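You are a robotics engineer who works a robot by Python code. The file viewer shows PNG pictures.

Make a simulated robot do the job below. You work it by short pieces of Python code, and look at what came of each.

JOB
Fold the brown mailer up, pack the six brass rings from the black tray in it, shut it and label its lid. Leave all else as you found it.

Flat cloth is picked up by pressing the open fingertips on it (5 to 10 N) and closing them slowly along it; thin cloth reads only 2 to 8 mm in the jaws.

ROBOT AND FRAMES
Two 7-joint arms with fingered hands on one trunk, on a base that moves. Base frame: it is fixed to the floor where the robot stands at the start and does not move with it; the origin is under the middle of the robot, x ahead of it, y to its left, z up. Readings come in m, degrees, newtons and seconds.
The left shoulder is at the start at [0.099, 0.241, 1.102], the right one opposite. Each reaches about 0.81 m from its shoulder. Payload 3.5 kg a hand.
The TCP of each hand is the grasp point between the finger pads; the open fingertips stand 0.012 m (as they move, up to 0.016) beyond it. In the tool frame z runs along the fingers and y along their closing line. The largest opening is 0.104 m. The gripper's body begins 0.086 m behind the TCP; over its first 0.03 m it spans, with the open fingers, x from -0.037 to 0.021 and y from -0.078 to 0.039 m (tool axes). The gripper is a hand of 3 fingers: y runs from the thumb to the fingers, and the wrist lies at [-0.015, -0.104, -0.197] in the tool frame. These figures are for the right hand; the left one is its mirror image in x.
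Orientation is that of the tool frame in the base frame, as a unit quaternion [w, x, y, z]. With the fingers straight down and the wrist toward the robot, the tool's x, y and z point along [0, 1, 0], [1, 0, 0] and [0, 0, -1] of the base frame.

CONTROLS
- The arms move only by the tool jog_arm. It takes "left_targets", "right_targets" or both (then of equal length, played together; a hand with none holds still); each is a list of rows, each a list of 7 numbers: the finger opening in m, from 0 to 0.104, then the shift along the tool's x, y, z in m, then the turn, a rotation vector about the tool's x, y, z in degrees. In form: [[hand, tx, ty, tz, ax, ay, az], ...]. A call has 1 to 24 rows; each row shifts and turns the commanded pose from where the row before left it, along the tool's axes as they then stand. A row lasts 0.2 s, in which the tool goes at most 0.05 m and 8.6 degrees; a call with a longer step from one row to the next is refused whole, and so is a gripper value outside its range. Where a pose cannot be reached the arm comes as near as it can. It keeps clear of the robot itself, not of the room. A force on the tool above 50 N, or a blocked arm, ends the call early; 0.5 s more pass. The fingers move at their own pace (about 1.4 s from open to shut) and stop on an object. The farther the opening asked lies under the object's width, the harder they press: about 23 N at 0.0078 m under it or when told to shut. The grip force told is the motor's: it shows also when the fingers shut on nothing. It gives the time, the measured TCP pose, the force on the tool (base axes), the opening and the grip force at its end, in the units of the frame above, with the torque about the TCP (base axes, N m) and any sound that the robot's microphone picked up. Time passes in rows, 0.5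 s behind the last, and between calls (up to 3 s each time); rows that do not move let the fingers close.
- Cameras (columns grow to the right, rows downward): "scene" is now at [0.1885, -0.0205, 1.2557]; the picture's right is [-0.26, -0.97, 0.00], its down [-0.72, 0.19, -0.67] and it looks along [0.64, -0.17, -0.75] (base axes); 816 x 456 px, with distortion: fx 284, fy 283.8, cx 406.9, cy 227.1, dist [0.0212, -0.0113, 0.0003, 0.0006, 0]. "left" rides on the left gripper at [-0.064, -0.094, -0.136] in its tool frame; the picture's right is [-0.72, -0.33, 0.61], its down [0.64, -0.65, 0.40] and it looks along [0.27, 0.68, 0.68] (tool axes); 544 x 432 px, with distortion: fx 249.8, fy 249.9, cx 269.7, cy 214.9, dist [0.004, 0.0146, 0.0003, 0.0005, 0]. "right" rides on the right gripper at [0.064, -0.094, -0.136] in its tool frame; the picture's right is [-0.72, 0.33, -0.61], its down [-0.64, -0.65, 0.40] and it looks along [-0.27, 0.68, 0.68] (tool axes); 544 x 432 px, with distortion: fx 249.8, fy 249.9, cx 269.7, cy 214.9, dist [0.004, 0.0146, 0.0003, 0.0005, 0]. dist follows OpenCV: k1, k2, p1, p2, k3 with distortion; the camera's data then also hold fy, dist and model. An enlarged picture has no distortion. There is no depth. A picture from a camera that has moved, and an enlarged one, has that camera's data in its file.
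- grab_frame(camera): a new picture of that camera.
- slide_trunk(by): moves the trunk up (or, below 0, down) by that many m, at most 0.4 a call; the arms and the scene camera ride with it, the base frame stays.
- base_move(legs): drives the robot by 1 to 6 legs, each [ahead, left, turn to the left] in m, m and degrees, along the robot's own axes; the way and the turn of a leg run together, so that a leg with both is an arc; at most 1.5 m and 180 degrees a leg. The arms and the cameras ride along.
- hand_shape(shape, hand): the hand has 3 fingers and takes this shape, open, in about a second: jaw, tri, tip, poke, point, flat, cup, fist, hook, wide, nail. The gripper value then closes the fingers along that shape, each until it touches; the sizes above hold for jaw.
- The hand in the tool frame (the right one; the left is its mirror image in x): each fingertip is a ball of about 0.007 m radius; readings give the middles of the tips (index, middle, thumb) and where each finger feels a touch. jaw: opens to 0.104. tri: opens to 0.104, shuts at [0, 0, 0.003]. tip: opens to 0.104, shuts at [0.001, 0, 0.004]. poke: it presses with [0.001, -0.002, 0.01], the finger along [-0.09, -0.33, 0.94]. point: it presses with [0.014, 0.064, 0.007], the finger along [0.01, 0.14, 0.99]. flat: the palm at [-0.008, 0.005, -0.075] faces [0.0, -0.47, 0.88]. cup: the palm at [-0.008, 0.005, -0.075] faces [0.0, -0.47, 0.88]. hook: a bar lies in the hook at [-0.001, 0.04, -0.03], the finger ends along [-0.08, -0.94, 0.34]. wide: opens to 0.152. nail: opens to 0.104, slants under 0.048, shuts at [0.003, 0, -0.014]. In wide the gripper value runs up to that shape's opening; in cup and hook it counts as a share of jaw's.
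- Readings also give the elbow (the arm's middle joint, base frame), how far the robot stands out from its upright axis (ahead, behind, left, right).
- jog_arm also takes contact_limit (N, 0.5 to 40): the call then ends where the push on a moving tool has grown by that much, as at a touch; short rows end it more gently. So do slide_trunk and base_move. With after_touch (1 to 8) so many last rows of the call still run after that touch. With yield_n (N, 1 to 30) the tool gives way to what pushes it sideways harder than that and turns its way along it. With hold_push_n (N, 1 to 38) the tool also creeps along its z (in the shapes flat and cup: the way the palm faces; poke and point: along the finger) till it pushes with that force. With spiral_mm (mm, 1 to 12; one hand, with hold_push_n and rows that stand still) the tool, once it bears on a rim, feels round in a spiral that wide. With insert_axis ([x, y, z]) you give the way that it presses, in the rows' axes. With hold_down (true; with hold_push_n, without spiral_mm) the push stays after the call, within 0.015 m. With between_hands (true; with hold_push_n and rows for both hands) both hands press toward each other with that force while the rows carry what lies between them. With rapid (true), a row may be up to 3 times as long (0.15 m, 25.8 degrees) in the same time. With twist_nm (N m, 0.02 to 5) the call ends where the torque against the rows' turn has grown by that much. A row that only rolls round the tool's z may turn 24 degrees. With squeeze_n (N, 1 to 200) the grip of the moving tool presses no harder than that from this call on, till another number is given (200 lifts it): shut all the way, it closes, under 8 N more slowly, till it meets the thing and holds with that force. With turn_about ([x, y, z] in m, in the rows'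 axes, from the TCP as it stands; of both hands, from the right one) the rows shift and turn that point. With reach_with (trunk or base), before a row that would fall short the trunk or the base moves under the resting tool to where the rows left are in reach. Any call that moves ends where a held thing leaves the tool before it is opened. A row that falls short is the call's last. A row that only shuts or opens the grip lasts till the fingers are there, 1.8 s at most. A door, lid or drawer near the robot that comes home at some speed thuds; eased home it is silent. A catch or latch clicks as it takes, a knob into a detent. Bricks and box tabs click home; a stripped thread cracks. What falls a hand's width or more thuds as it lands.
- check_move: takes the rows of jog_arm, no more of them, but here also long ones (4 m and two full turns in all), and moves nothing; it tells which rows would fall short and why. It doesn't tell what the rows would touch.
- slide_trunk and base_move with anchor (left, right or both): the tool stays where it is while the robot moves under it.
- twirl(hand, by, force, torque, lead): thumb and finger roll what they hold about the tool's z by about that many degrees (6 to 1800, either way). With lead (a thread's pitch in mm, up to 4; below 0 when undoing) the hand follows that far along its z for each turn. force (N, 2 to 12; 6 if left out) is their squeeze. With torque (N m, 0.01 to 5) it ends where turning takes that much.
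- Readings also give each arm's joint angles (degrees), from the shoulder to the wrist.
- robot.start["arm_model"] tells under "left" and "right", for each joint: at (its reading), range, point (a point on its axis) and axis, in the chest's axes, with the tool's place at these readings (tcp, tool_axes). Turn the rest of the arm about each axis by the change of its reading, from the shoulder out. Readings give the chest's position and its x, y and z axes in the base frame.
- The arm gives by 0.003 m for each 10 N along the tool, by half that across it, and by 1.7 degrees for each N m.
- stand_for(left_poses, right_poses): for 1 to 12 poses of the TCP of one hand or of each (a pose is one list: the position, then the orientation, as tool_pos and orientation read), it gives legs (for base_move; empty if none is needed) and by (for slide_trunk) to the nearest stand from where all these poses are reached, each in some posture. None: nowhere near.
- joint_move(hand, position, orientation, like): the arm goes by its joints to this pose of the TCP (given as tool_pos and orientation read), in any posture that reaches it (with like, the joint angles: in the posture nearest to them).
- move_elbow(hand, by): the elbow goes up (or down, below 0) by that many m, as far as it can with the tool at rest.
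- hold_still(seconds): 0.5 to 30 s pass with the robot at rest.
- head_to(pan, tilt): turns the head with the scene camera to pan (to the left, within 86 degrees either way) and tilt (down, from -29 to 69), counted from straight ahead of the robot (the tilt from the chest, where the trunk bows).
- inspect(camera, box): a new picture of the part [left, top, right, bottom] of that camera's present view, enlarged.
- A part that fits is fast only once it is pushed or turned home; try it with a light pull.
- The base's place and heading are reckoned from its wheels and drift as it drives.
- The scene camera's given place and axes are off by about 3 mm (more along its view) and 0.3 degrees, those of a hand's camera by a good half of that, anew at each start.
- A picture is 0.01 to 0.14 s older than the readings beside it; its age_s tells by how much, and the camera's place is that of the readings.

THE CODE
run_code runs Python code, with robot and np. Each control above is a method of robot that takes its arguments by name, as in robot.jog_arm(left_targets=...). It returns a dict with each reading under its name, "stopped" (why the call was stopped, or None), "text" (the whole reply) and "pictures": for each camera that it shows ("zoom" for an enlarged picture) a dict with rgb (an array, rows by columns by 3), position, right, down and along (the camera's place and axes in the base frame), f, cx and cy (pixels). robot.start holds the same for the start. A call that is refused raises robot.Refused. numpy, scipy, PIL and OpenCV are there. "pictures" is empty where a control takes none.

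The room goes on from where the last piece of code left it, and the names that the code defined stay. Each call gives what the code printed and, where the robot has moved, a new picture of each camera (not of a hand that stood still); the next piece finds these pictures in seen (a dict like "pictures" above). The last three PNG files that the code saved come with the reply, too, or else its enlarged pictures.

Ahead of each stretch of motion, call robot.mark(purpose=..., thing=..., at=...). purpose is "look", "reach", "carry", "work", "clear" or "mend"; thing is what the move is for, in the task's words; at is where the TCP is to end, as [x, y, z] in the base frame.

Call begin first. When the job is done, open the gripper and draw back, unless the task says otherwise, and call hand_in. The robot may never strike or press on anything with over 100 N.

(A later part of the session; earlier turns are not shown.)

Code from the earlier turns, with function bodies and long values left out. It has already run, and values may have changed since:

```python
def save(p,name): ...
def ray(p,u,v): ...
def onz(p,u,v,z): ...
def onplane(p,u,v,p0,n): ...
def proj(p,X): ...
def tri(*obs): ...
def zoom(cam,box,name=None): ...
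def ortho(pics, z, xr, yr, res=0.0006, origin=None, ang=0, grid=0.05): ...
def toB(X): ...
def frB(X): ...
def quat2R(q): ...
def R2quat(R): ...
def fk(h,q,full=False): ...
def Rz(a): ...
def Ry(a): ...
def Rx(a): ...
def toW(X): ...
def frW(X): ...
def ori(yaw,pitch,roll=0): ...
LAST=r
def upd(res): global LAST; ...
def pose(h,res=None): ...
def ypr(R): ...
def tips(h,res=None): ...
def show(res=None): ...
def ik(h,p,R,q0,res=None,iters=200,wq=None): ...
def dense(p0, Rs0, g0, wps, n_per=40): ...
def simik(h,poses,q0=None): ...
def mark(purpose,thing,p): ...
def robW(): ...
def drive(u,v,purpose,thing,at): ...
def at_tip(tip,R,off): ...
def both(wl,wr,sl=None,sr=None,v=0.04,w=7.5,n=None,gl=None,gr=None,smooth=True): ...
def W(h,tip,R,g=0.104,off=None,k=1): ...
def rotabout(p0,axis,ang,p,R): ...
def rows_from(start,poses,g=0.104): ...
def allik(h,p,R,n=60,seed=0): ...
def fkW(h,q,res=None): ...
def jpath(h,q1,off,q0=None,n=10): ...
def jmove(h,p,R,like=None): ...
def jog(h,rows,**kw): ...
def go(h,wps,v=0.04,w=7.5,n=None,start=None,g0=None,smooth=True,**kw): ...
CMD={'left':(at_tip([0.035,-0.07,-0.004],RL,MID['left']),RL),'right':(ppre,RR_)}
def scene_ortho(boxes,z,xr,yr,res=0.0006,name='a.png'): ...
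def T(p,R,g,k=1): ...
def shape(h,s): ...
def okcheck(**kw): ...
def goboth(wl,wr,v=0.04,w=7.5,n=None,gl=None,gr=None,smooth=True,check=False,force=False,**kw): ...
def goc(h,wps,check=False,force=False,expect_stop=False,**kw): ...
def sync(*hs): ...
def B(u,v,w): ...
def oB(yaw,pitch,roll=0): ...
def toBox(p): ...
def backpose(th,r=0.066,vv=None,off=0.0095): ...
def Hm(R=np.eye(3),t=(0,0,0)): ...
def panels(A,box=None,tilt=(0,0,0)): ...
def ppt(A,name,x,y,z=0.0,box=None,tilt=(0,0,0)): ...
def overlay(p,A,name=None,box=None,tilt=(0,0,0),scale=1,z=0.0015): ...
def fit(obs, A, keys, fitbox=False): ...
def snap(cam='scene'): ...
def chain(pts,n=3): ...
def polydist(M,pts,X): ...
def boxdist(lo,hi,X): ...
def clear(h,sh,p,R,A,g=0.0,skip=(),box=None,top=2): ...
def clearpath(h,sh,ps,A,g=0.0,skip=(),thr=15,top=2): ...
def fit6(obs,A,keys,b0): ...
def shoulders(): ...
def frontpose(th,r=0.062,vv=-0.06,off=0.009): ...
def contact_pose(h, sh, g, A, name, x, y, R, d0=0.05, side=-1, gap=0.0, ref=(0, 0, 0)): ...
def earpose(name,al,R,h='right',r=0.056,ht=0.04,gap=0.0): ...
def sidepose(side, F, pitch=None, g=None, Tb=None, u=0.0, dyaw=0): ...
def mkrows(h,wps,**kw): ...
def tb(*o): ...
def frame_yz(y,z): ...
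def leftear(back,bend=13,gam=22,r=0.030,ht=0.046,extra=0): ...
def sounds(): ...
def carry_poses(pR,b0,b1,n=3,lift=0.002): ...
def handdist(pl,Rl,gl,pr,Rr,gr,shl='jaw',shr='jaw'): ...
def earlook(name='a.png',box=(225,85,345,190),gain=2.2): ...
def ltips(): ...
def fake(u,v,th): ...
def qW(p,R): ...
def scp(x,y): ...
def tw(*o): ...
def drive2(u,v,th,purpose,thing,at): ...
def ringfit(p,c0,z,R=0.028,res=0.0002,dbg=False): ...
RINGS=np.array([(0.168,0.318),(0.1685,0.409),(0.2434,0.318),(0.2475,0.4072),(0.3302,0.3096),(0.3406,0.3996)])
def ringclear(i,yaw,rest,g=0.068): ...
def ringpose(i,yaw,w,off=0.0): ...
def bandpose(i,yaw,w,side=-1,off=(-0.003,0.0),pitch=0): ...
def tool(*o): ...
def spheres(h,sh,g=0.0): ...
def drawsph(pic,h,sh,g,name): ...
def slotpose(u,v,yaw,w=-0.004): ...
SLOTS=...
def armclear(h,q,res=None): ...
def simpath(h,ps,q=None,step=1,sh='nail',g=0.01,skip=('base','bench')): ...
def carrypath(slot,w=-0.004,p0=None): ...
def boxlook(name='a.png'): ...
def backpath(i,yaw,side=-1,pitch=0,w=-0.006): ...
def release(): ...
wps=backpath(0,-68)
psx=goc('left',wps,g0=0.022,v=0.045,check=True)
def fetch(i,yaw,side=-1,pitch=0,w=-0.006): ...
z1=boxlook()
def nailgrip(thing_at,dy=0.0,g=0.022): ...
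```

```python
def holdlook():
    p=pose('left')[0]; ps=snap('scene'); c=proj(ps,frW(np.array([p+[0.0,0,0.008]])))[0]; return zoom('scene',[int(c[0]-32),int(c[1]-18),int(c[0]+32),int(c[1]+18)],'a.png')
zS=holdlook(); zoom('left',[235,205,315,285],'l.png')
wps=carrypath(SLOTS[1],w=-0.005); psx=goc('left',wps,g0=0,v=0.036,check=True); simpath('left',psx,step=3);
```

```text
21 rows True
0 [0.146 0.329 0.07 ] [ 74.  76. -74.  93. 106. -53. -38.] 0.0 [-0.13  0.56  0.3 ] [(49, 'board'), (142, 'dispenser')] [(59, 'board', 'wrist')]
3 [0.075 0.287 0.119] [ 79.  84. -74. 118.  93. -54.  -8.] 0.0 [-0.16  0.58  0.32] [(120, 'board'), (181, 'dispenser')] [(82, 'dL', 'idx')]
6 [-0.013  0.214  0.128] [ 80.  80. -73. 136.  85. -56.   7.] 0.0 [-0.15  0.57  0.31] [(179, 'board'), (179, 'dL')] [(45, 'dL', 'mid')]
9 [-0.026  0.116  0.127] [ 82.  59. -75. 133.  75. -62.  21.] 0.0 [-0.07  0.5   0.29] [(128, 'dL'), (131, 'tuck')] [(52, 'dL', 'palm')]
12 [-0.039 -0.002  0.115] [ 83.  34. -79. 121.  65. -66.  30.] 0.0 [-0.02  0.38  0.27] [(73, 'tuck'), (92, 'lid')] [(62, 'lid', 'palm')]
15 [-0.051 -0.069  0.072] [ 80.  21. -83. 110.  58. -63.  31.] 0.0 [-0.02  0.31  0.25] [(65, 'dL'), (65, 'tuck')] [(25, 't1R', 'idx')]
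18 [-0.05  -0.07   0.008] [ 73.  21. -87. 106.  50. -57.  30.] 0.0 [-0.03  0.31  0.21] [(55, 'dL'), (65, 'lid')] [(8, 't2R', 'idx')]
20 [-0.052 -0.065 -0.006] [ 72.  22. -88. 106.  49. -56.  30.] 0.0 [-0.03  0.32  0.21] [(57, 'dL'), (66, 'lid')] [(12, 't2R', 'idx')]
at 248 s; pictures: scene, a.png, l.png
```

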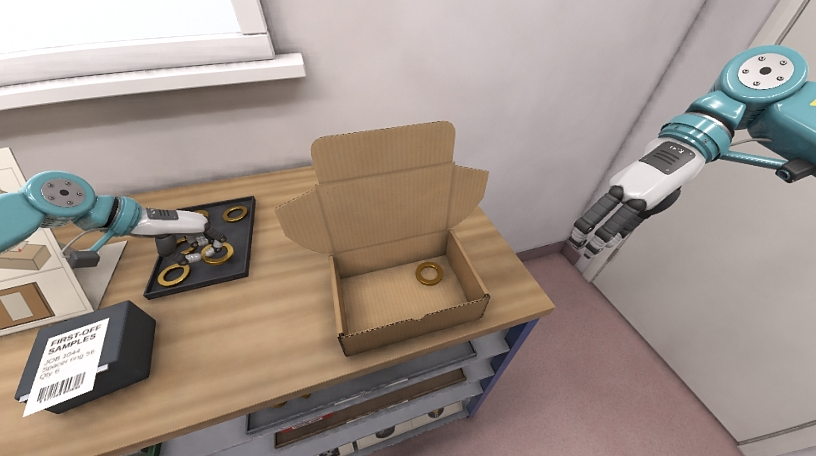

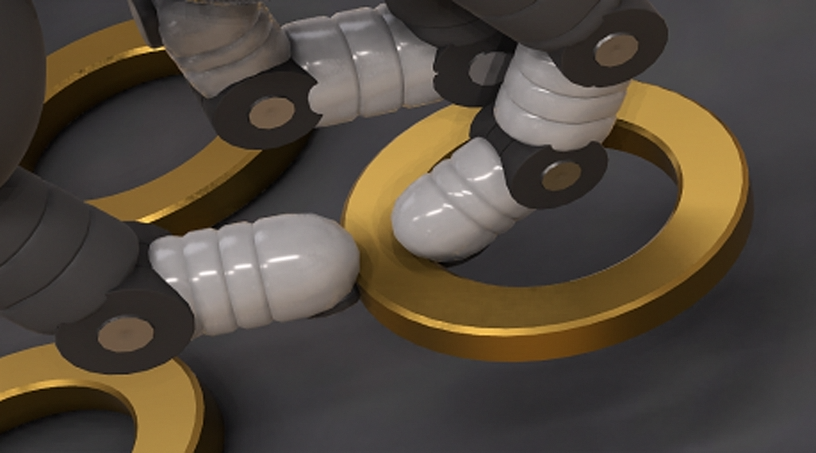

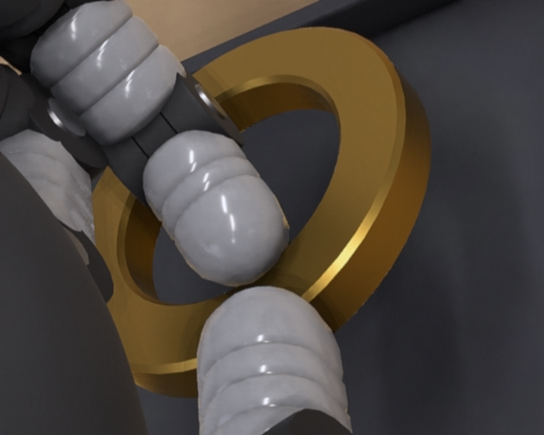

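```python
def place(slot,w=-0.005):
    wps=carrypath(slot,w=w); mark('carry','brass ring',wps[-1][0])
    res=goc('left',wps,g0=0,v=0.036,expect_stop=True); show(); return res
res=place(SLOTS[1])
zL=zoom('left',[180,150,390,370],'l.png')
def backpath(i,yaw,side=-1,pitch=0,w=-0.0065,offy=0.001):
    p0,R0_=CMD['left']; p,R=bandpose(i,yaw,w,side=side,off=(-0.003,offy),pitch=pitch)
    up=p0.copy(); up[2]=0.085; up[0]=min(up[0],-0.008)
    y0=ypr(R0_)[0]
    wps=[T(p0+[0,0,0.03],R0_,0.022,1.3),T(up,R0_,0.022),T([-0.026,max(0.085,up[1]+0.035),0.115],ori(0.5*(y0-68),0),0.022),T([-0.018,0.195,0.112],ori(-62,0),0.022),
         T([0.5*p[0]+0.01,0.5*p[1]+0.135,0.085],ori(0.5*(yaw-58),0),0.022),T(p+[-0.003,0,0.034],R,0.022),T(p,R,0.022,2.5)]
    return wps
wps=backpath(4,-25); psx=goc('left',wps,g0=0.022,v=0.045,check=True); simpath('left',psx,step=3,g=0.022);
```

```text
t 252.2 stopped None []
left p [-0.0507 -0.0674 -0.0068] ypr [-76.7  -0.1   0.1] F [ 0.8 -2.3  7.5] w 0.0048 8.1 nail q [71.7, 21.1, -88.1, 104.8, 48.8, -55.8, 30.0]
   tips [[-0.054, -0.0759, 0.0074], [-0.0432, -0.0631, 0.0524], [-0.0562, -0.056, 0.0093]] [('left_touch', [[-0.0024, 0.0016, -0.0084], None, [-0.0037, -0.0072, -0.0097]])]
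right p [-0.1413 -0.2621  0.1965] ypr [97.8 11.8  0.2] F [-0.1  0.5 -0.4] w 0.0322 0.1 jaw q [89.6, 63.2, -73.7, 94.2, -43.6, 93.4, 101.6]
   tips [[-0.1504, -0.2386, 0.1973], [-0.1336, -0.2355, 0.1976], [-0.1374, -0.2855, 0.1892]] []
22 rows True
0 [-0.052 -0.065  0.022] [ 75.  22. -86. 108.  52. -59.  31.] 0.0 [-0.03  0.32  0.22] [(57, 'dL'), (66, 'lid')] [(8, 't2R', 'idx')]
3 [-0.047 -0.04   0.1  ] [ 82.  27. -81. 116.  61. -66.  32.] 0.0 [-0.02  0.34  0.26] [(70, 'tuck'), (81, 'lid')] [(56, 'front', 'thumb')]
6 [-0.026  0.09   0.115] [ 81.  53. -76. 131.  70. -63.  25.] 0.0 [-0.05  0.47  0.28] [(110, 'tuck'), (112, 'dL')] [(46, 'sL', 'thumb')]
9 [-0.017  0.199  0.112] [ 78.  77. -75. 139.  73. -56.  21.] 0.0 [-0.14  0.56  0.3 ] [(166, 'dL'), (170, 'dispenser')] [(41, 'dL', 'mid')]
12 [0.066 0.263 0.101] [ 77.  82. -75. 124.  79. -52.  11.] 0.0 [-0.16  0.58  0.31] [(146, 'board'), (170, 'dispenser')] [(59, 'dL', 'idx')]
15 [0.182 0.301 0.081] [ 77.  71. -75.  96.  82. -51.   3.] 0.0 [-0.11  0.54  0.29] [(81, 'board'), (151, 'dispenser')] [(97, 'dispenser', 'thumb')]
18 [0.298 0.321 0.038] [ 78.  51. -75.  58.  84. -48.  -7.] 0.0 [-0.05  0.47  0.27] [(67, 'board'), (118, 'dispenser')] [(105, 'board', 'wrist')]
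21 [ 0.31   0.322 -0.006] [ 74.  46. -75.  48.  85. -43.  -9.] 0.0 [-0.05  0.44  0.25] [(77, 'board'), (87, 'dispenser')] [(108, 'board', 'wrist')]
at 252 s; pictures: scene, left, l.png
```

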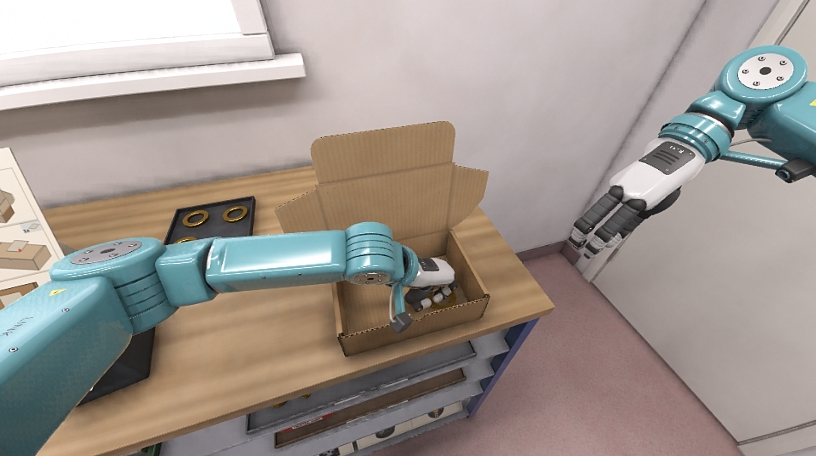

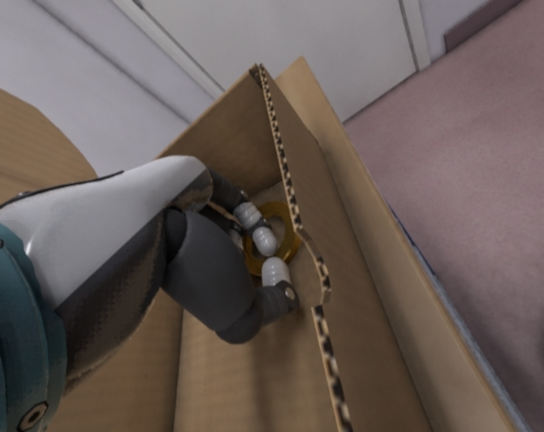

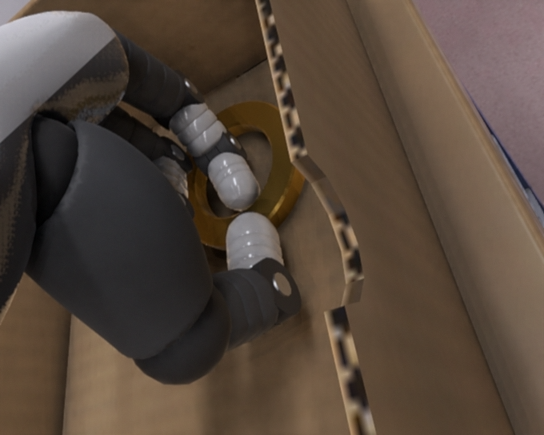

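```python
res=fetch(4,-25,w=-0.006)
zL=zoom('left',[200,170,370,370],'l.png'); z1=boxlook()
```

```text
t 259.3 stopped None []
left p [ 0.3106  0.322  -0.0066] ypr [-24.7  -0.    0.2] F [ 0.5 -0.   3.2] w 0.022 0.0 nail q [73.9, 46.4, -74.9, 49.2, 83.9, -42.5, -7.8]
   tips [[0.3259, 0.3115, 0.0075], [0.3098, 0.331, 0.0403], [0.2919, 0.3286, 0.0081]] [('left_touch', [[-0.0058, 0.013, -0.0067], None, [-0.002, -0.0185, -0.0065]])]
right p [-0.1413 -0.2619  0.1966] ypr [97.8 11.8  0.2] F [-0.1 -0.1  0.4] w 0.0322 0.1 jaw q [89.6, 63.2, -73.7, 94.2, -43.6, 93.4, 101.5]
   tips [[-0.1504, -0.2383, 0.1974], [-0.1335, -0.2353, 0.1977], [-0.1374, -0.2853, 0.1893]] []
[-0.0445  0.443   0.247 ]
at 259 s; pictures: scene, left, l.png, a.png
```

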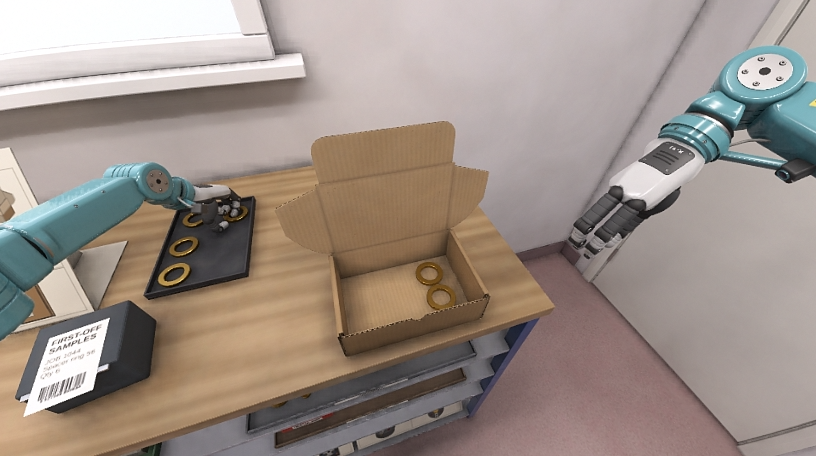

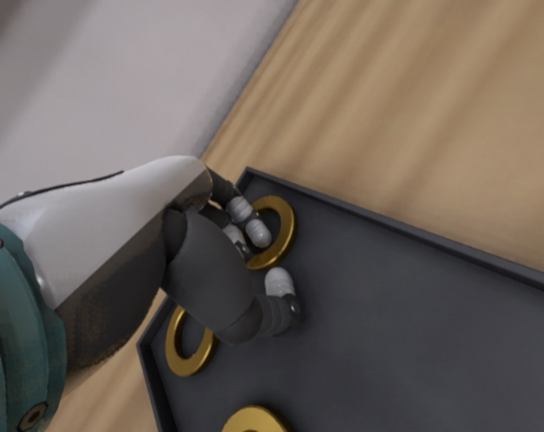

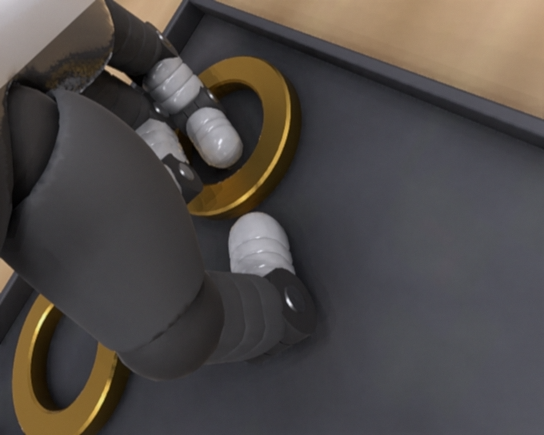

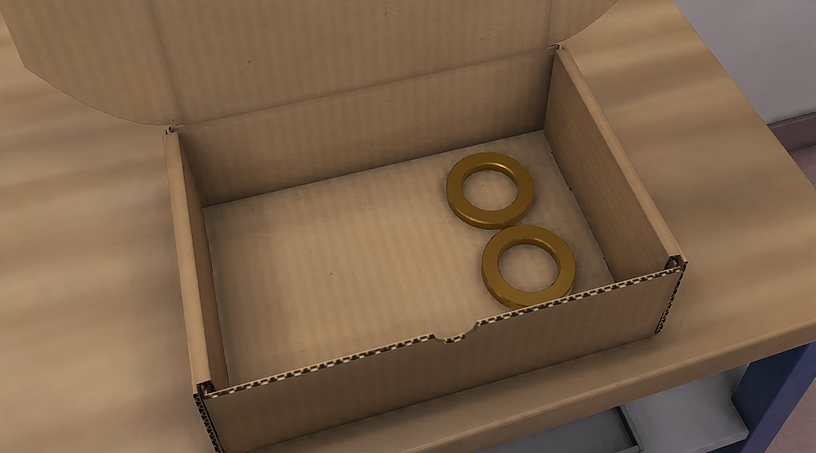

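```python
def nailgrip(thing_at,pre=()):
    res=jog('left',list(pre)+[[0,0,0,0,0,0,0]],squeeze_n=8,hold_push_n=3); sync('left'); CMD['left']=(CMD['left'][0]-[0,0,0.001],CMD['left'][1])
    print('shut',LAST['left_gripper_width'],LAST['left_finger_force'],LAST['left_touch'])
    mark('carry','brass ring',thing_at)
    res=jog('left',[[0,0,0.001,-0.008,0,0,0]]*5); p,R=CMD['left']; CMD['left']=(p+R@np.array([0,0.005,-0.04]),R)
    t=np.array(LAST['left_fingertips']); gap=t[0,1]-t[2,1]
    print('lifted',res['stopped'],LAST['left_gripper_width'],LAST['left_finger_force'],LAST['left_touch'],round(gap,4))
    return (not res['stopped']) and gap>0.018
ok=nailgrip(slotpose(*SLOTS[2])[0]); zS=holdlook()
if ok:
    res=place(SLOTS[2],w=-0.004); zL=zoom('left',[180,150,390,370],'l.png')
    wps=backpath(3,25); psx=goc('left',wps,g0=0.022,v=0.045,check=True); simpath('left',psx,step=3,g=0.022)
    wps=backpath(5,-5); psx=goc('left',wps,g0=0.022,v=0.045,check=True); simpath('left',psx,step=3,g=0.022)
```

```text
shut 0.0122 0.1 [[-0.0055, 0.0145, -0.0069], None, [-0.0022, -0.0136, -0.0072]]
Traceback (most recent call last):
  File "code140", line 9, in <module>
    ok=nailgrip(slotpose(*SLOTS[2])[0]); zS=holdlook()
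  File "code140", line 7, in nailgrip
    print('lifted',res['stopped'],LAST['left_gripper_width'],LAST['left_finger_force'],LAST['left_touch'],round(gap,4))
                                                                                       ~~~~^^^^^^^^^^^^^^
KeyError: 'left_touch'
at 261 s; pictures: scene, left
```

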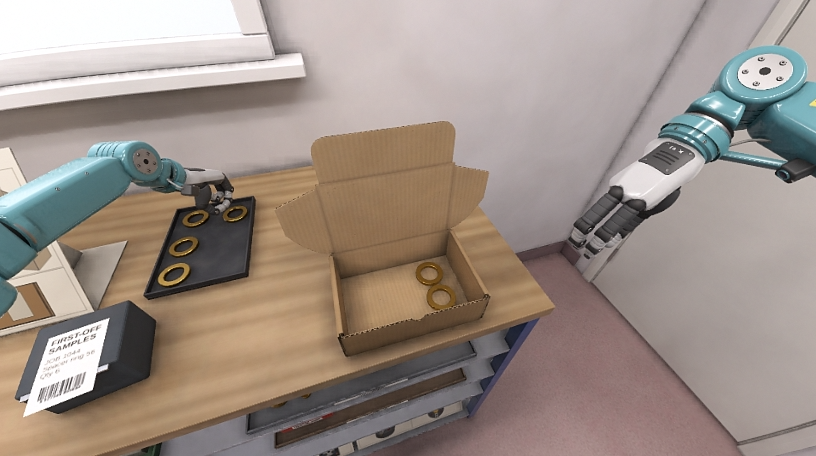

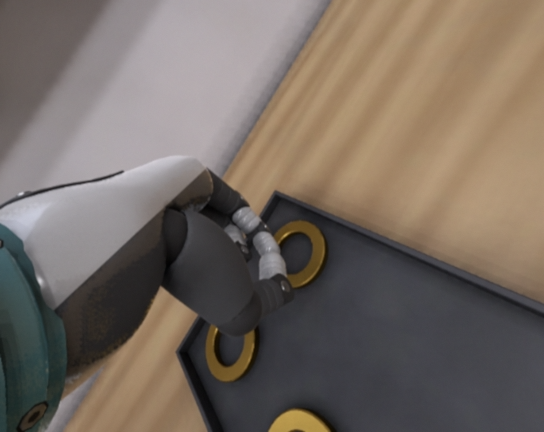

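```python
show(); zL=zoom('left',[220,180,360,330],'l.png'); r=ringfit(zL,RINGS[4],0.0065); 
ps=snap('scene'); c=proj(ps,frW(np.array([[0.24,0.355,0.0]])))[0]; zT=zoom('scene',[int(c[0]-80),int(c[1]-50),int(c[0]+80),int(c[1]+58)],'a.png')
print(r,RINGS[4],[ringfit(zT,RINGS[i],0.006).round(4) for i in (1,3,4,5)])
```

```text
t 261.5 stopped None []
left p [0.314  0.3221 0.0314] ypr [-24.8   0.1   0.2] F [-0.4  0.4  0.3] w 0.0001 7.7 nail q [77.5, 47.7, -74.0, 51.8, 82.3, -47.0, -5.7]
   tips [[0.3158, 0.3171, 0.0451], [0.3135, 0.3317, 0.0804], [0.3071, 0.3229, 0.0466]] []
right p [-0.1411 -0.262   0.1965] ypr [97.8 11.8  0.2] F [-0.4 -0.3  0.3] w 0.0322 0.1 jaw q [89.6, 63.2, -73.7, 94.2, -43.6, 93.4, 101.5]
   tips [[-0.1501, -0.2384, 0.1973], [-0.1333, -0.2354, 0.1976], [-0.1372, -0.2854, 0.1892]] []
[0.3282 0.3092] [0.3302 0.3096] [array([0.1683, 0.4116]), array([0.2475, 0.41  ]), array([0.3308, 0.3124]), array([0.341 , 0.4024])]
at 261 s; pictures: l.png, a.png
```

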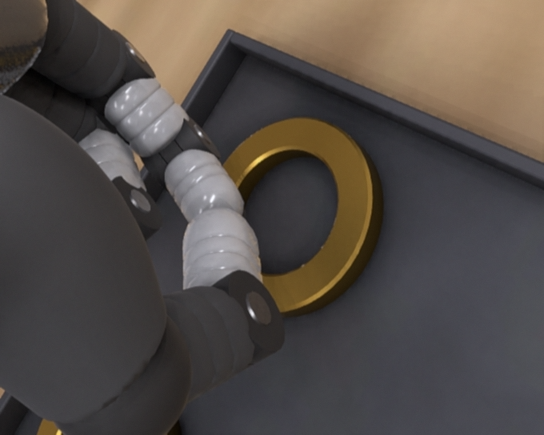

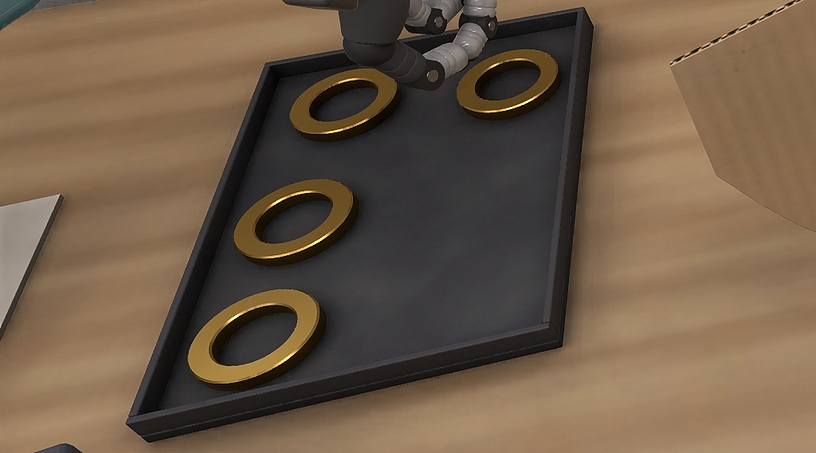

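```python
def nailgrip(thing_at,pre=([0.022,0,0,0,0,0,0],)):
    res=jog('left',list(pre)+[[0,0,0,0,0,0,0]]*2,squeeze_n=8,hold_push_n=3)
    print('shut',LAST['time_s'],LAST['left_gripper_width'],LAST['left_finger_force'],LAST.get('left_touch'))
    if LAST['left_finger_force']<3:
        res=jog('left',[[0,0,0,0,0,0,0]]*3,hold_push_n=3); print('shut2',LAST['left_gripper_width'],LAST['left_finger_force'],LAST.get('left_touch'))
    sync('left'); CMD['left']=(CMD['left'][0]-[0,0,0.001],CMD['left'][1])
    if LAST['left_finger_force']<3: return False
    mark('carry','brass ring',thing_at)
    res=jog('left',[[0,0,0.001,-0.008,0,0,0]]*5); p,R=CMD['left']; CMD['left']=(p+R@np.array([0,0.005,-0.04]),R)
    t=np.array(LAST['left_fingertips']); gap=t[0,1]-t[2,1]
    print('lifted',res['stopped'],LAST['left_gripper_width'],LAST['left_finger_force'],LAST.get('left_touch'),round(gap,4))
    return (not res['stopped']) and gap>0.018
p,R=bandpose(4,-25,-0.005,off=(-0.003,0.001))
mark('mend','brass ring',p)
res=goc('left',[T(p+[0,0,0.018],R,0.022,8),T(p,R,0.022,5)],g0=0.022,n=6); show()
ok=nailgrip(slotpose(*SLOTS[2])[0]); zS=holdlook(); print(ok)
```

```text
t 263.1 stopped None []
left p [ 0.3087  0.3239 -0.0068] ypr [-25.3  -0.3   0.2] F [0.5 0.2 0.8] w 0.0219 0.0 nail q [73.3, 46.0, -72.9, 48.3, 83.7, -43.6, -9.6]
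   tips [[0.3234, 0.3148, 0.007], [0.3093, 0.334, 0.0405], [0.2909, 0.3304, 0.0088]] [('left_touch', [[-0.006, 0.014, -0.0067], None, None])]
right p [-0.1413 -0.262   0.1966] ypr [97.8 11.8  0.2] F [0.1 0.1 0.1] w 0.0322 0.1 jaw q [89.6, 63.2, -73.7, 94.2, -43.6, 93.4, 101.5]
   tips [[-0.1503, -0.2384, 0.1974], [-0.1335, -0.2354, 0.1977], [-0.1374, -0.2854, 0.1893]] []
shut 264.2 0.0091 3.4 [[-0.0053, 0.0112, -0.0077], None, [-0.0009, -0.0082, -0.0107]]
lifted None 0.005 8.0 [[-0.0022, 0.0043, -0.0083], None, [-0.0002, -0.0071, -0.0071]] 0.0207
True
at 266 s; pictures: scene, left, a.png
```

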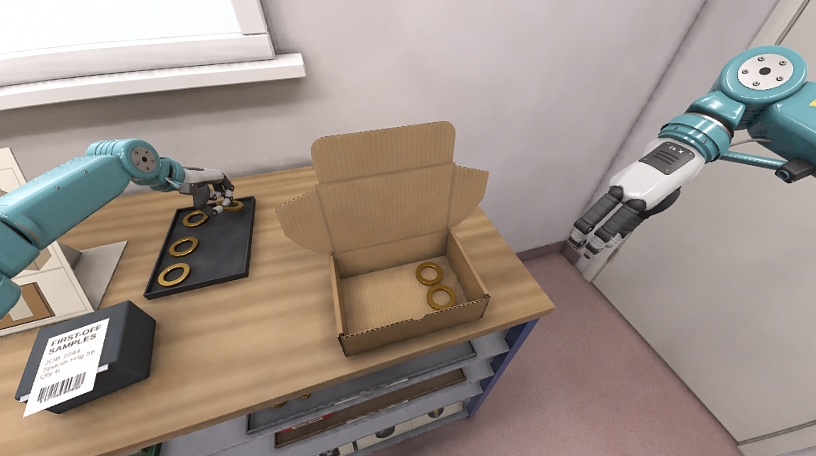

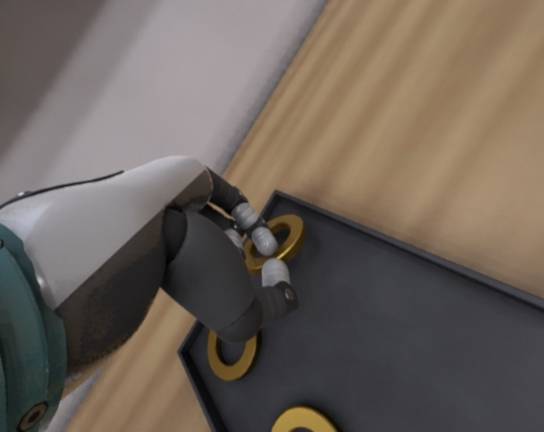

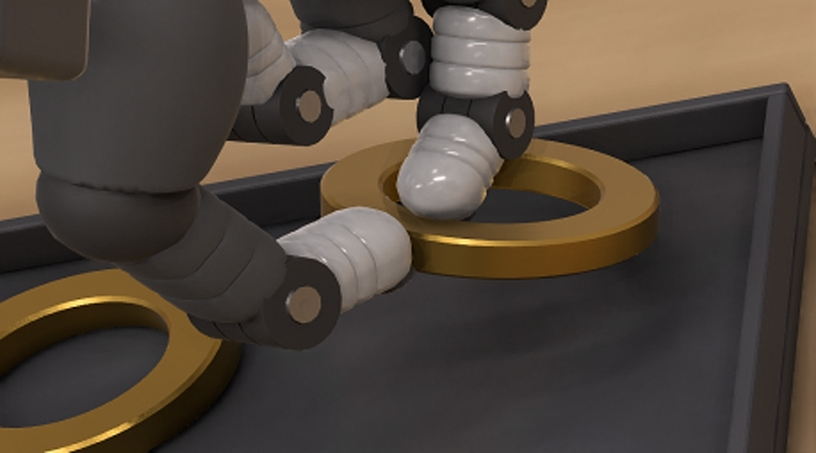

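```python
def nailgrip(thing_at,pre=([0.022,0,0,0,0,0,0],)):
    res=jog('left',list(pre)+[[0,0,0,0,0,0,0]]*5,squeeze_n=8,hold_push_n=3)
    print('shut',LAST['time_s'],LAST['left_gripper_width'],LAST['left_finger_force'],LAST.get('left_touch'))
    if LAST['left_finger_force']<4:
        res=jog('left',[[0,0,0,0,0,0,0]]*3,hold_push_n=3); print('shut2',LAST['left_gripper_width'],LAST['left_finger_force'],LAST.get('left_touch'))
    sync('left'); CMD['left']=(CMD['left'][0]-[0,0,0.001],CMD['left'][1])
    if LAST['left_finger_force']<3: return False
    mark('carry','brass ring',thing_at)
    res=jog('left',[[0,0,0.001,-0.008,0,0,0]]*5); p,R=CMD['left']; CMD['left']=(p+R@np.array([0,0.005,-0.04]),R)
    t=np.array(LAST['left_fingertips']); gap=t[0,1]-t[2,1]
    print('lifted',res['stopped'],LAST['left_gripper_width'],LAST['left_finger_force'],LAST.get('left_touch'),round(gap,4))
    return (not res['stopped']) and gap>0.018
wps=carrypath(SLOTS[2],w=-0.003); psx=goc('left',wps,g0=0,v=0.036,check=True); simpath('left',psx[-8:],step=2)
res=place(SLOTS[2],w=-0.003); zL=zoom('left',[180,150,390,370],'l.png')
wps=backpath(3,25); psx=goc('left',wps,g0=0.022,v=0.045,check=True); simpath('left',psx,step=3,g=0.022);
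```

```text
23 rows True
0 [-0.019  0.02   0.11 ] [ 82.  38. -78. 123.  59. -70.  40.] 0.0 [-0.02  0.4   0.27] [(76, 'tuck'), (93, 'lid')] [(38, 'lid', 'mid')]
2 [-0.    -0.011  0.07 ] [ 78.  32. -81. 115.  53. -66.  41.] 0.0 [-0.02  0.37  0.25] [(52, 'tuck'), (57, 'lid')] [(17, 'lid', 'mid')]
4 [ 0.008 -0.012  0.023] [ 73.  31. -84. 110.  48. -61.  39.] 0.0 [-0.03  0.37  0.22] [(41, 'dL'), (41, 'lid')] [(8, 'lid', 'mid')]
6 [ 0.007 -0.009 -0.   ] [ 71.  31. -85. 109.  45. -59.  39.] 0.0 [-0.03  0.37  0.21] [(42, 'dL'), (42, 'lid')] [(9, 'back', 'mid')]
7 [ 0.005 -0.007 -0.004] [ 70.  32. -85. 109.  44. -58.  40.] 0.0 [-0.04  0.37  0.21] [(44, 'dL'), (44, 'lid')] [(10, 'lid', 'mid')]
t 270.7 stopped None []
left p [ 0.0049 -0.0068 -0.0044] ypr [-61.5  -0.2  -0.4] F [-0.3 -0.1 -0.2] w 0.0041 8.0 nail q [68.3, 31.7, -82.9, 109.4, 43.7, -59.7, 38.2]
   tips [[0.0048, -0.0145, 0.0095], [0.012, -0.0004, 0.0547], [-0.0043, 0.0042, 0.0101]] [('left_touch', [[-0.0016, 0.0017, -0.0079], None, [-0.001, -0.0078, -0.008]])]
right p [-0.1411 -0.262   0.1965] ypr [97.7 11.6  0.1] F [-0.1  0.9  0.8] w 0.0322 0.2 jaw q [89.6, 63.2, -73.7, 94.2, -43.6, 93.4, 101.5]
   tips [[-0.1501, -0.2384, 0.1972], [-0.1332, -0.2354, 0.1975], [-0.1372, -0.2854, 0.1893]] []
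22 rows True
0 [ 0.005 -0.007  0.028] [ 72.  32. -81. 112.  47. -63.  38.] 0.0 [-0.03  0.37  0.22] [(45, 'dL'), (45, 'lid')] [(11, 'lid', 'mid')]
3 [-0.023  0.049  0.111] [ 79.  43. -75. 128.  60. -71.  38.] 0.0 [-0.03  0.42  0.26] [(92, 'tuck'), (106, 'lid')] [(43, 'lid', 'mid')]
6 [-0.02   0.182  0.113] [ 75.  73. -71. 139.  71. -59.  23.] 0.0 [-0.12  0.55  0.29] [(156, 'dL'), (157, 'dispenser')] [(43, 'dL', 'mid')]
9 [0.023 0.263 0.105] [ 72.  87. -71. 136.  69. -54.  28.] 0.0 [-0.18  0.59  0.32] [(175, 'dispenser'), (183, 'board')] [(55, 'dL', 'idx')]
12 [0.102 0.32  0.09 ] [ 71.  85. -72. 123.  62. -55.  40.] 0.0 [-0.17  0.59  0.31] [(139, 'board'), (161, 'dispenser')] [(59, 'dispenser', 'thumb')]
15 [0.164 0.365 0.07 ] [ 70.  79. -72. 110.  53. -60.  55.] 0.0 [-0.15  0.57  0.3 ] [(104, 'board'), (140, 'dispenser')] [(53, 'dispenser', 'thumb')]
18 [0.216 0.397 0.039] [ 70.  70. -73.  95.  46. -67.  70.] 0.0 [-0.11  0.54  0.28] [(82, 'board'), (113, 'dispenser')] [(89, 'dispenser', 'thumb')]
21 [ 0.224  0.4   -0.006] [ 66.  65. -75.  88.  41. -66.  78.] 0.0 [-0.1   0.52  0.26] [(73, 'dispenser'), (85, 'board')] [(74, 'dispenser', 'wrist')]
at 271 s; pictures: scene, left, l.png
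```

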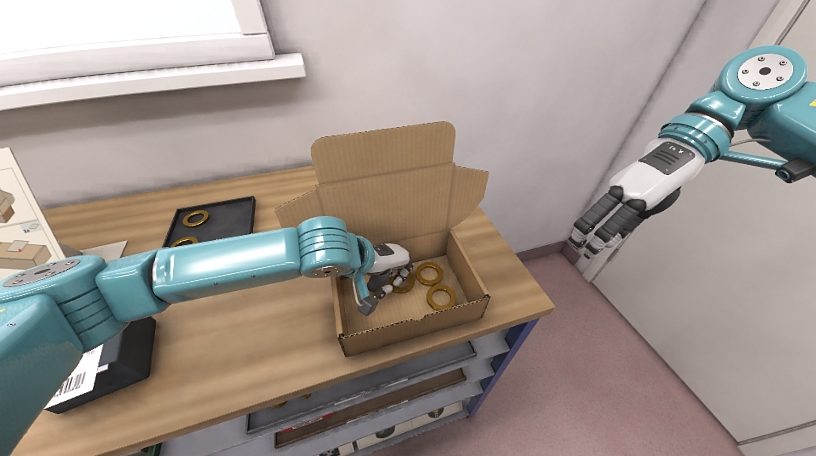

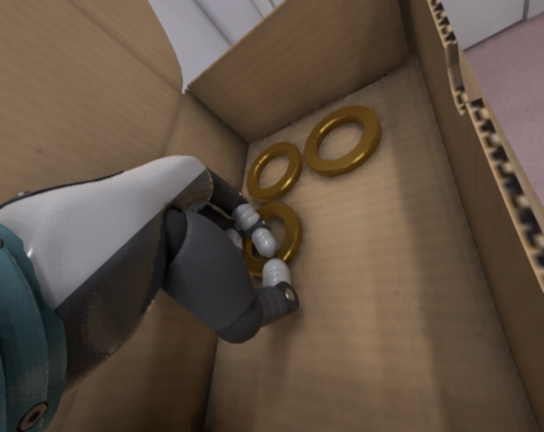

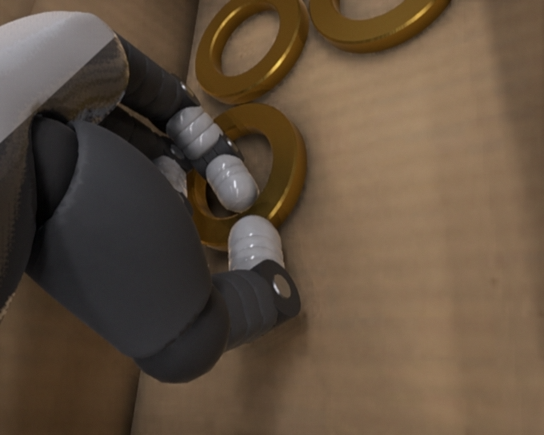

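```python
res=fetch(3,25,w=-0.0055)
zL=zoom('left',[200,170,370,370],'l.png'); z1=boxlook('b.png')
tc=LAST.get('left_touch') or [None]*3
good=not res['stopped'] and pose('left')[0][2]<-0.0035 and all(t is None or t[2]>-0.009 for t in tc)
print(good)
if good:
    ok=nailgrip(slotpose(*SLOTS[3])[0]); zS=holdlook(); print(ok)
```

```text
t 276.8 stopped None []
left p [ 0.224   0.4005 -0.0069] ypr [24.8 -0.3 -0. ] F [-0.2 -1.3  2.1] w 0.0221 0.1 nail q [66.0, 64.6, -74.4, 87.7, 41.3, -65.5, 77.2]
   tips [[0.2412, 0.4067, 0.0068], [0.2168, 0.4071, 0.0412], [0.2085, 0.3891, 0.0075]] [('left_touch', [[0.0027, 0.0392, -0.0185], None, [0.006, -0.0425, -0.0137]])]
right p [-0.1413 -0.2622  0.1966] ypr [97.7 11.8  0.2] F [ 0.5 -0.2 -0.3] w 0.0322 0.1 jaw q [89.6, 63.2, -73.7, 94.2, -43.6, 93.4, 101.6]
   tips [[-0.1504, -0.2386, 0.1974], [-0.1335, -0.2356, 0.1977], [-0.1375, -0.2856, 0.1893]] []
[-0.0984  0.5239  0.2542]
False
at 277 s; pictures: scene, left, l.png, b.png
```

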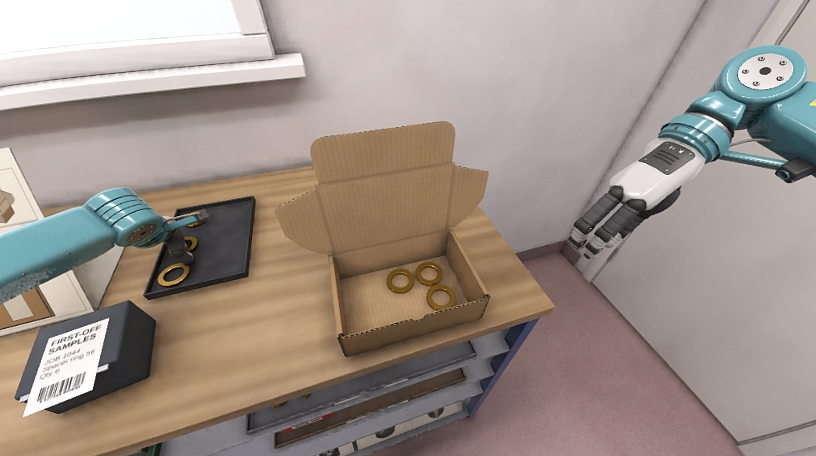

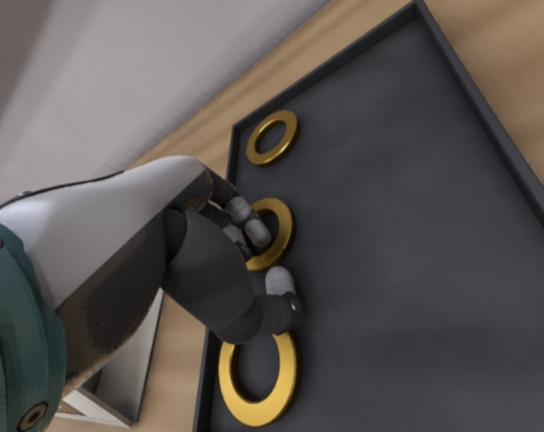

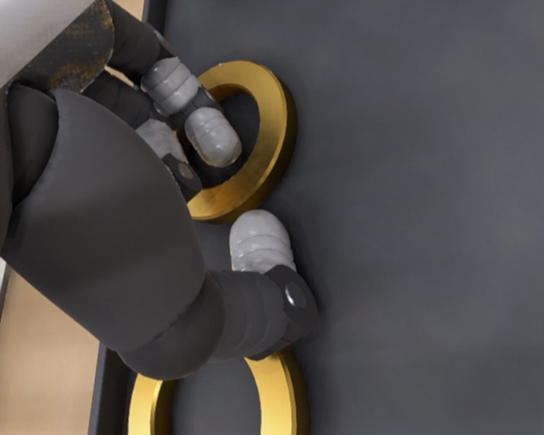

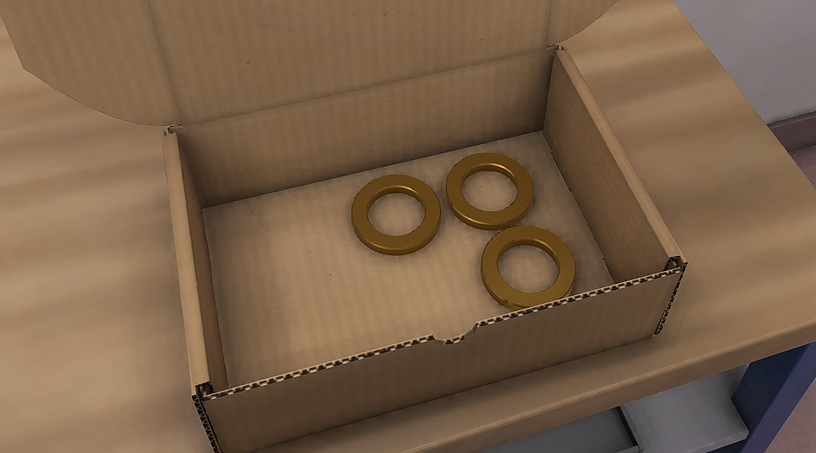

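```python
ok=nailgrip(slotpose(*SLOTS[3])[0]); zS=holdlook(); zL=zoom('left',[200,170,370,370],'l.png'); print(ok)
def carrypath(slot,w=-0.003,p0=None,side=-1):
    p0=CMD['left'][0] if p0 is None else p0; y0=ypr(CMD['left'][1])[0]
    u,v,y=slot; p,R=slotpose(u,v,y,w); yd=R[:,1]
    if side>0: p=p+yd*0.046; yd=-yd
    top=p+yd*0.004; top[2]=0.085; top[0]=min(top[0],-0.005)
    ym=-66 if y<-50 else -55
    wps=[T([0.55*p0[0]+0.01,0.5*p0[1]+0.135,0.112],ori(0.5*(y0+ym),0),0),T([-0.02,0.19,0.128],ori(ym,0),0),T([-0.028,max(0.075,top[1]+0.035),0.123],ori(0.5*(y+ym),0),0),T(top,R,0),
         T(p+yd*0.005+[0,0,0.030],R,0,1.3),T(p,R,0,3.5)]
    return wps
wps=carrypath(SLOTS[3]); psx=goc('left',wps,g0=0,v=0.036,check=True); simpath('left',psx,step=3);
```

```text
shut 279.0 0.0057 7.8 [[-0.0052, 0.0066, -0.0072], None, [-0.0042, -0.0068, -0.014]]
lifted None 0.0036 8.2 [[0.001, 0.0033, -0.0069], None, [0.002, -0.0058, -0.008]] 0.0195
True
24 rows True
0 [0.218 0.398 0.049] [ 70.  70. -71.  95.  47. -67.  68.] 0.0 [-0.11  0.54  0.28] [(80, 'board'), (122, 'dispenser')] [(95, 'dispenser', 'thumb')]
3 [0.176 0.368 0.093] [ 72.  78. -70. 107.  58. -62.  49.] 0.0 [-0.14  0.57  0.3 ] [(94, 'board'), (161, 'dispenser')] [(76, 'dispenser', 'thumb')]
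6 [0.121 0.326 0.115] [ 74.  84. -69. 118.  69. -57.  31.] 0.0 [-0.16  0.58  0.31] [(120, 'board'), (177, 'dispenser')] [(73, 'dispenser', 'thumb')]
9 [0.031 0.262 0.125] [ 74.  86. -68. 133.  76. -56.  22.] 0.0 [-0.17  0.59  0.32] [(174, 'board'), (186, 'dispenser')] [(55, 'dL', 'idx')]
12 [-0.021  0.18   0.128] [ 76.  73. -68. 138.  78. -60.  17.] 0.0 [-0.12  0.55  0.3 ] [(159, 'dispenser'), (162, 'dL')] [(47, 'dL', 'mid')]
15 [-0.028  0.075  0.123] [ 78.  49. -72. 130.  68. -68.  28.] 0.0 [-0.05  0.45  0.27] [(105, 'tuck'), (117, 'dL')] [(52, 'lid', 'palm')]
18 [-0.049 -0.008  0.078] [ 76.  32. -78. 120.  59. -66.  28.] 0.0 [-0.03  0.37  0.24] [(75, 'tuck'), (80, 'dL')] [(42, 'front', 'thumb')]
21 [-0.049 -0.008  0.011] [ 68.  32. -82. 116.  50. -59.  26.] 0.0 [-0.04  0.38  0.2 ] [(65, 'dispenser'), (67, 'dL')] [(25, 'front', 'thumb')]
23 [-0.05  -0.004 -0.004] [ 67.  33. -83. 116.  48. -58.  26.] 0.0 [-0.04  0.38  0.2 ] [(58, 'dispenser'), (68, 'sL')] [(23, 'front', 'thumb')]
at 280 s; pictures: scene, left, a.png, l.png
```

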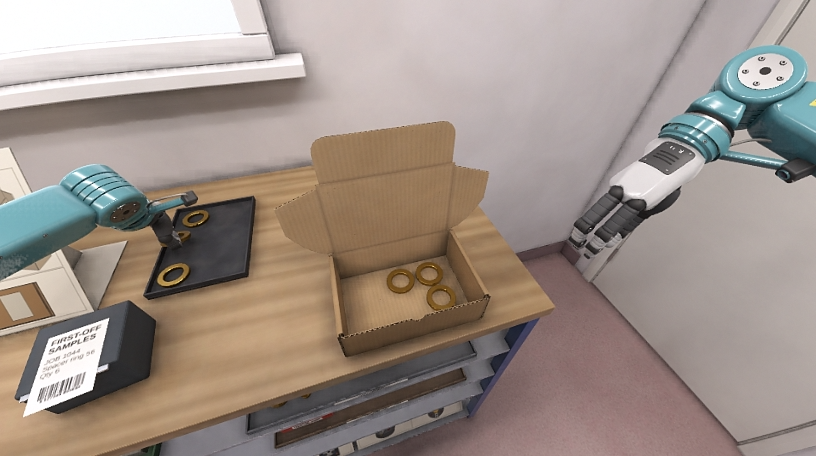

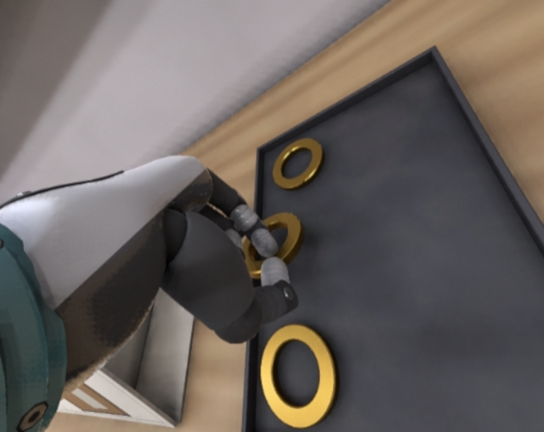

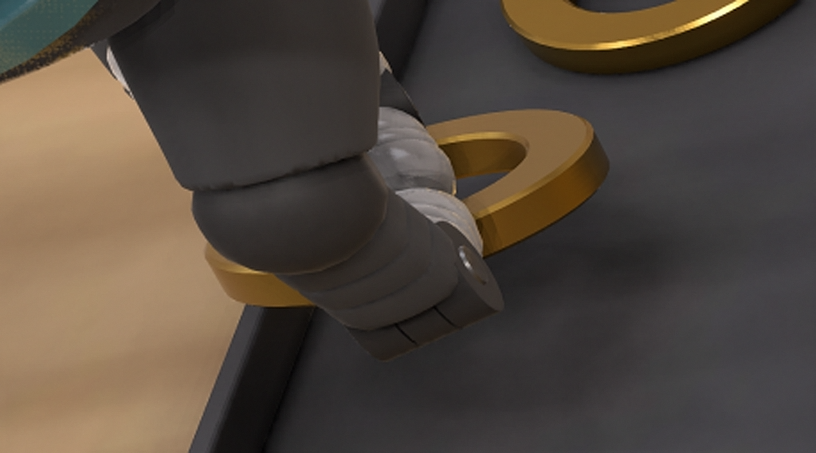

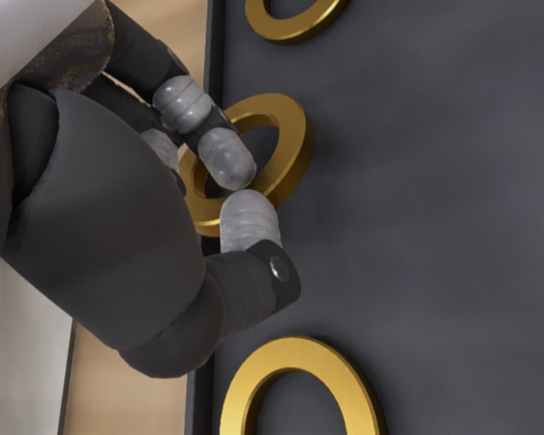

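```python
res=place(SLOTS[3],w=-0.003); zL=zoom('left',[180,150,390,370],'l.png')
wps=backpath(5,0); psx=goc('left',wps,g0=0.022,v=0.045,check=True); simpath('left',psx[-10:],step=3,g=0.022);
```

```text
t 285.7 stopped stopped in row 24 (left hand): the held thing left the tool; the commanded pose is now the measured one []
left p [-0.0496 -0.0053  0.0013] ypr [-76.8  -0.2  -0.3] F [ 0.7  0.6 -0.2] w 0.0001 8.4 nail q [67.3, 32.8, -82.9, 115.9, 49.5, -58.3, 26.0]
   tips [[-0.0525, -0.0089, 0.0165], [-0.0427, -0.0013, 0.0603], [-0.0544, 0.0022, 0.0168]] []
right p [-0.141  -0.2622  0.1964] ypr [97.7 11.7  0.2] F [-0.6  0.2  0.4] w 0.0322 0.0 jaw q [89.7, 63.2, -73.6, 94.2, -43.5, 93.5, 101.7]
   tips [[-0.1501, -0.2386, 0.1971], [-0.1332, -0.2356, 0.1974], [-0.1372, -0.2856, 0.1891]] []
20 rows True
0 [0.073 0.286 0.1  ] [ 72.  85. -71. 124.  75. -52.  18.] 0.0 [-0.17  0.59  0.31] [(145, 'board'), (170, 'dispenser')] [(82, 'dispenser', 'thumb')]
3 [0.187 0.346 0.081] [ 73.  76. -71.  99.  73. -52.  18.] 0.0 [-0.13  0.56  0.29] [(72, 'board'), (151, 'dispenser')] [(79, 'dispenser', 'thumb')]
6 [0.302 0.398 0.04 ] [ 75.  58. -71.  62.  68. -49.  19.] 0.0 [-0.07  0.49  0.27] [(40, 'board'), (118, 'dispenser')] [(64, 'board', 'wrist')]
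9 [ 0.317  0.403 -0.006] [ 72.  51. -72.  51.  65. -44.  23.] 0.0 [-0.06  0.47  0.25] [(51, 'board'), (86, 'dispenser')] [(70, 'board', 'wrist')]
at 286 s; pictures: scene, left, l.png
```

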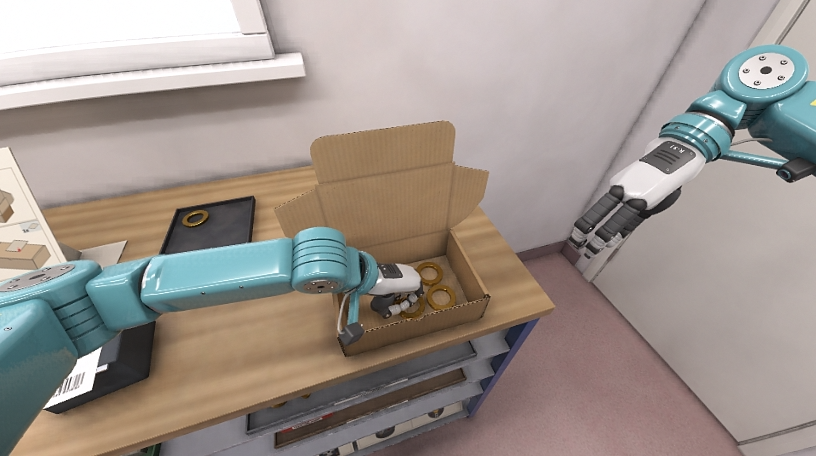

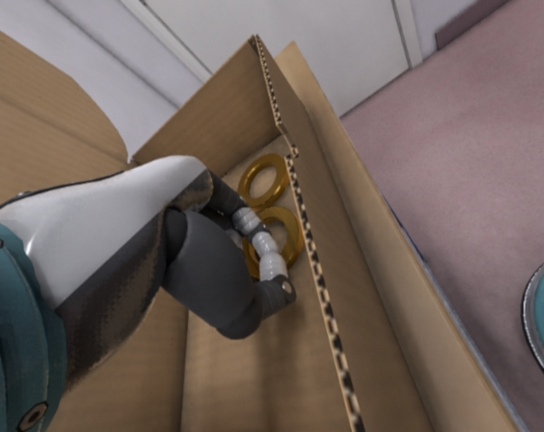

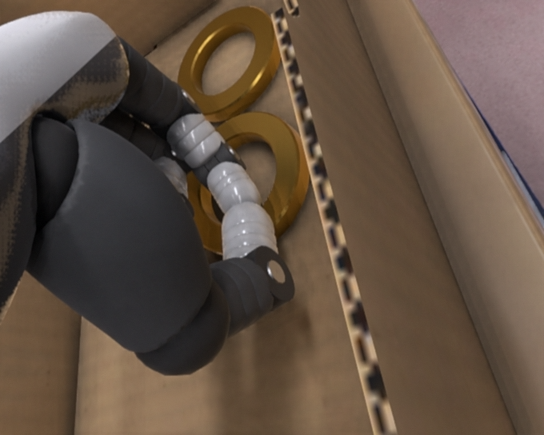

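```python
wps=backpath(5,0,w=-0.0058,offy=0.002)
mark('reach','brass ring',wps[-1][0])
res=goc('left',wps,g0=0.022,v=0.045,expect_stop=True); show()
zL=zoom('left',[200,170,370,370],'l.png'); z1=boxlook('b.png')
good=not res['stopped'] and pose('left')[0][2]<-0.0045; print(good)
if good:
    ok=nailgrip(slotpose(*SLOTS[4])[0]); zS=holdlook(); print(ok)
print([toBox(np.r_[ringfit(z1,B(u,v,0)[:2],0.005),0]).round(4) for u,v,y in SLOTS[:4]])
```

```text
t 290.2 stopped None []
left p [ 0.3148  0.4025 -0.0072] ypr [ 0.1 -0.3 -0.2] F [-0.1 -0.6  2. ] w 0.0221 0.0 nail q [71.6, 51.5, -71.8, 52.0, 65.1, -44.9, 23.5]
   tips [[0.3333, 0.4005, 0.0071], [0.3113, 0.4116, 0.0409], [0.2955, 0.4002, 0.0083]] [('left_touch', [[-0.0061, 0.0134, -0.0071], None, None])]
right p [-0.1413 -0.262   0.1968] ypr [97.8 11.7  0.1] F [ 0.4 -1.  -0.5] w 0.0322 0.2 jaw q [89.9, 63.3, -73.5, 94.3, -43.4, 93.6, 101.8]
   tips [[-0.1504, -0.2385, 0.1975], [-0.1336, -0.2354, 0.1978], [-0.1374, -0.2854, 0.1895]] []
True
shut 292.6 0.0068 8.1 [[-0.0032, 0.0059, -0.0102], None, [-0.0008, -0.0056, -0.0122]]
lifted None 0.0049 8.2 [[-0.0015, 0.0047, -0.0079], None, [-0.0027, -0.0076, -0.0089]] 0.0219
True
[array([ 0.0375, -0.0639,  0.001 ]), array([-0.0222, -0.0675,  0.001 ]), array([ 0.0373, -0.0013,  0.001 ]), array([-0.0194, -0.0052,  0.001 ])]
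at 294 s; pictures: scene, left, l.png, b.png, a.png
```

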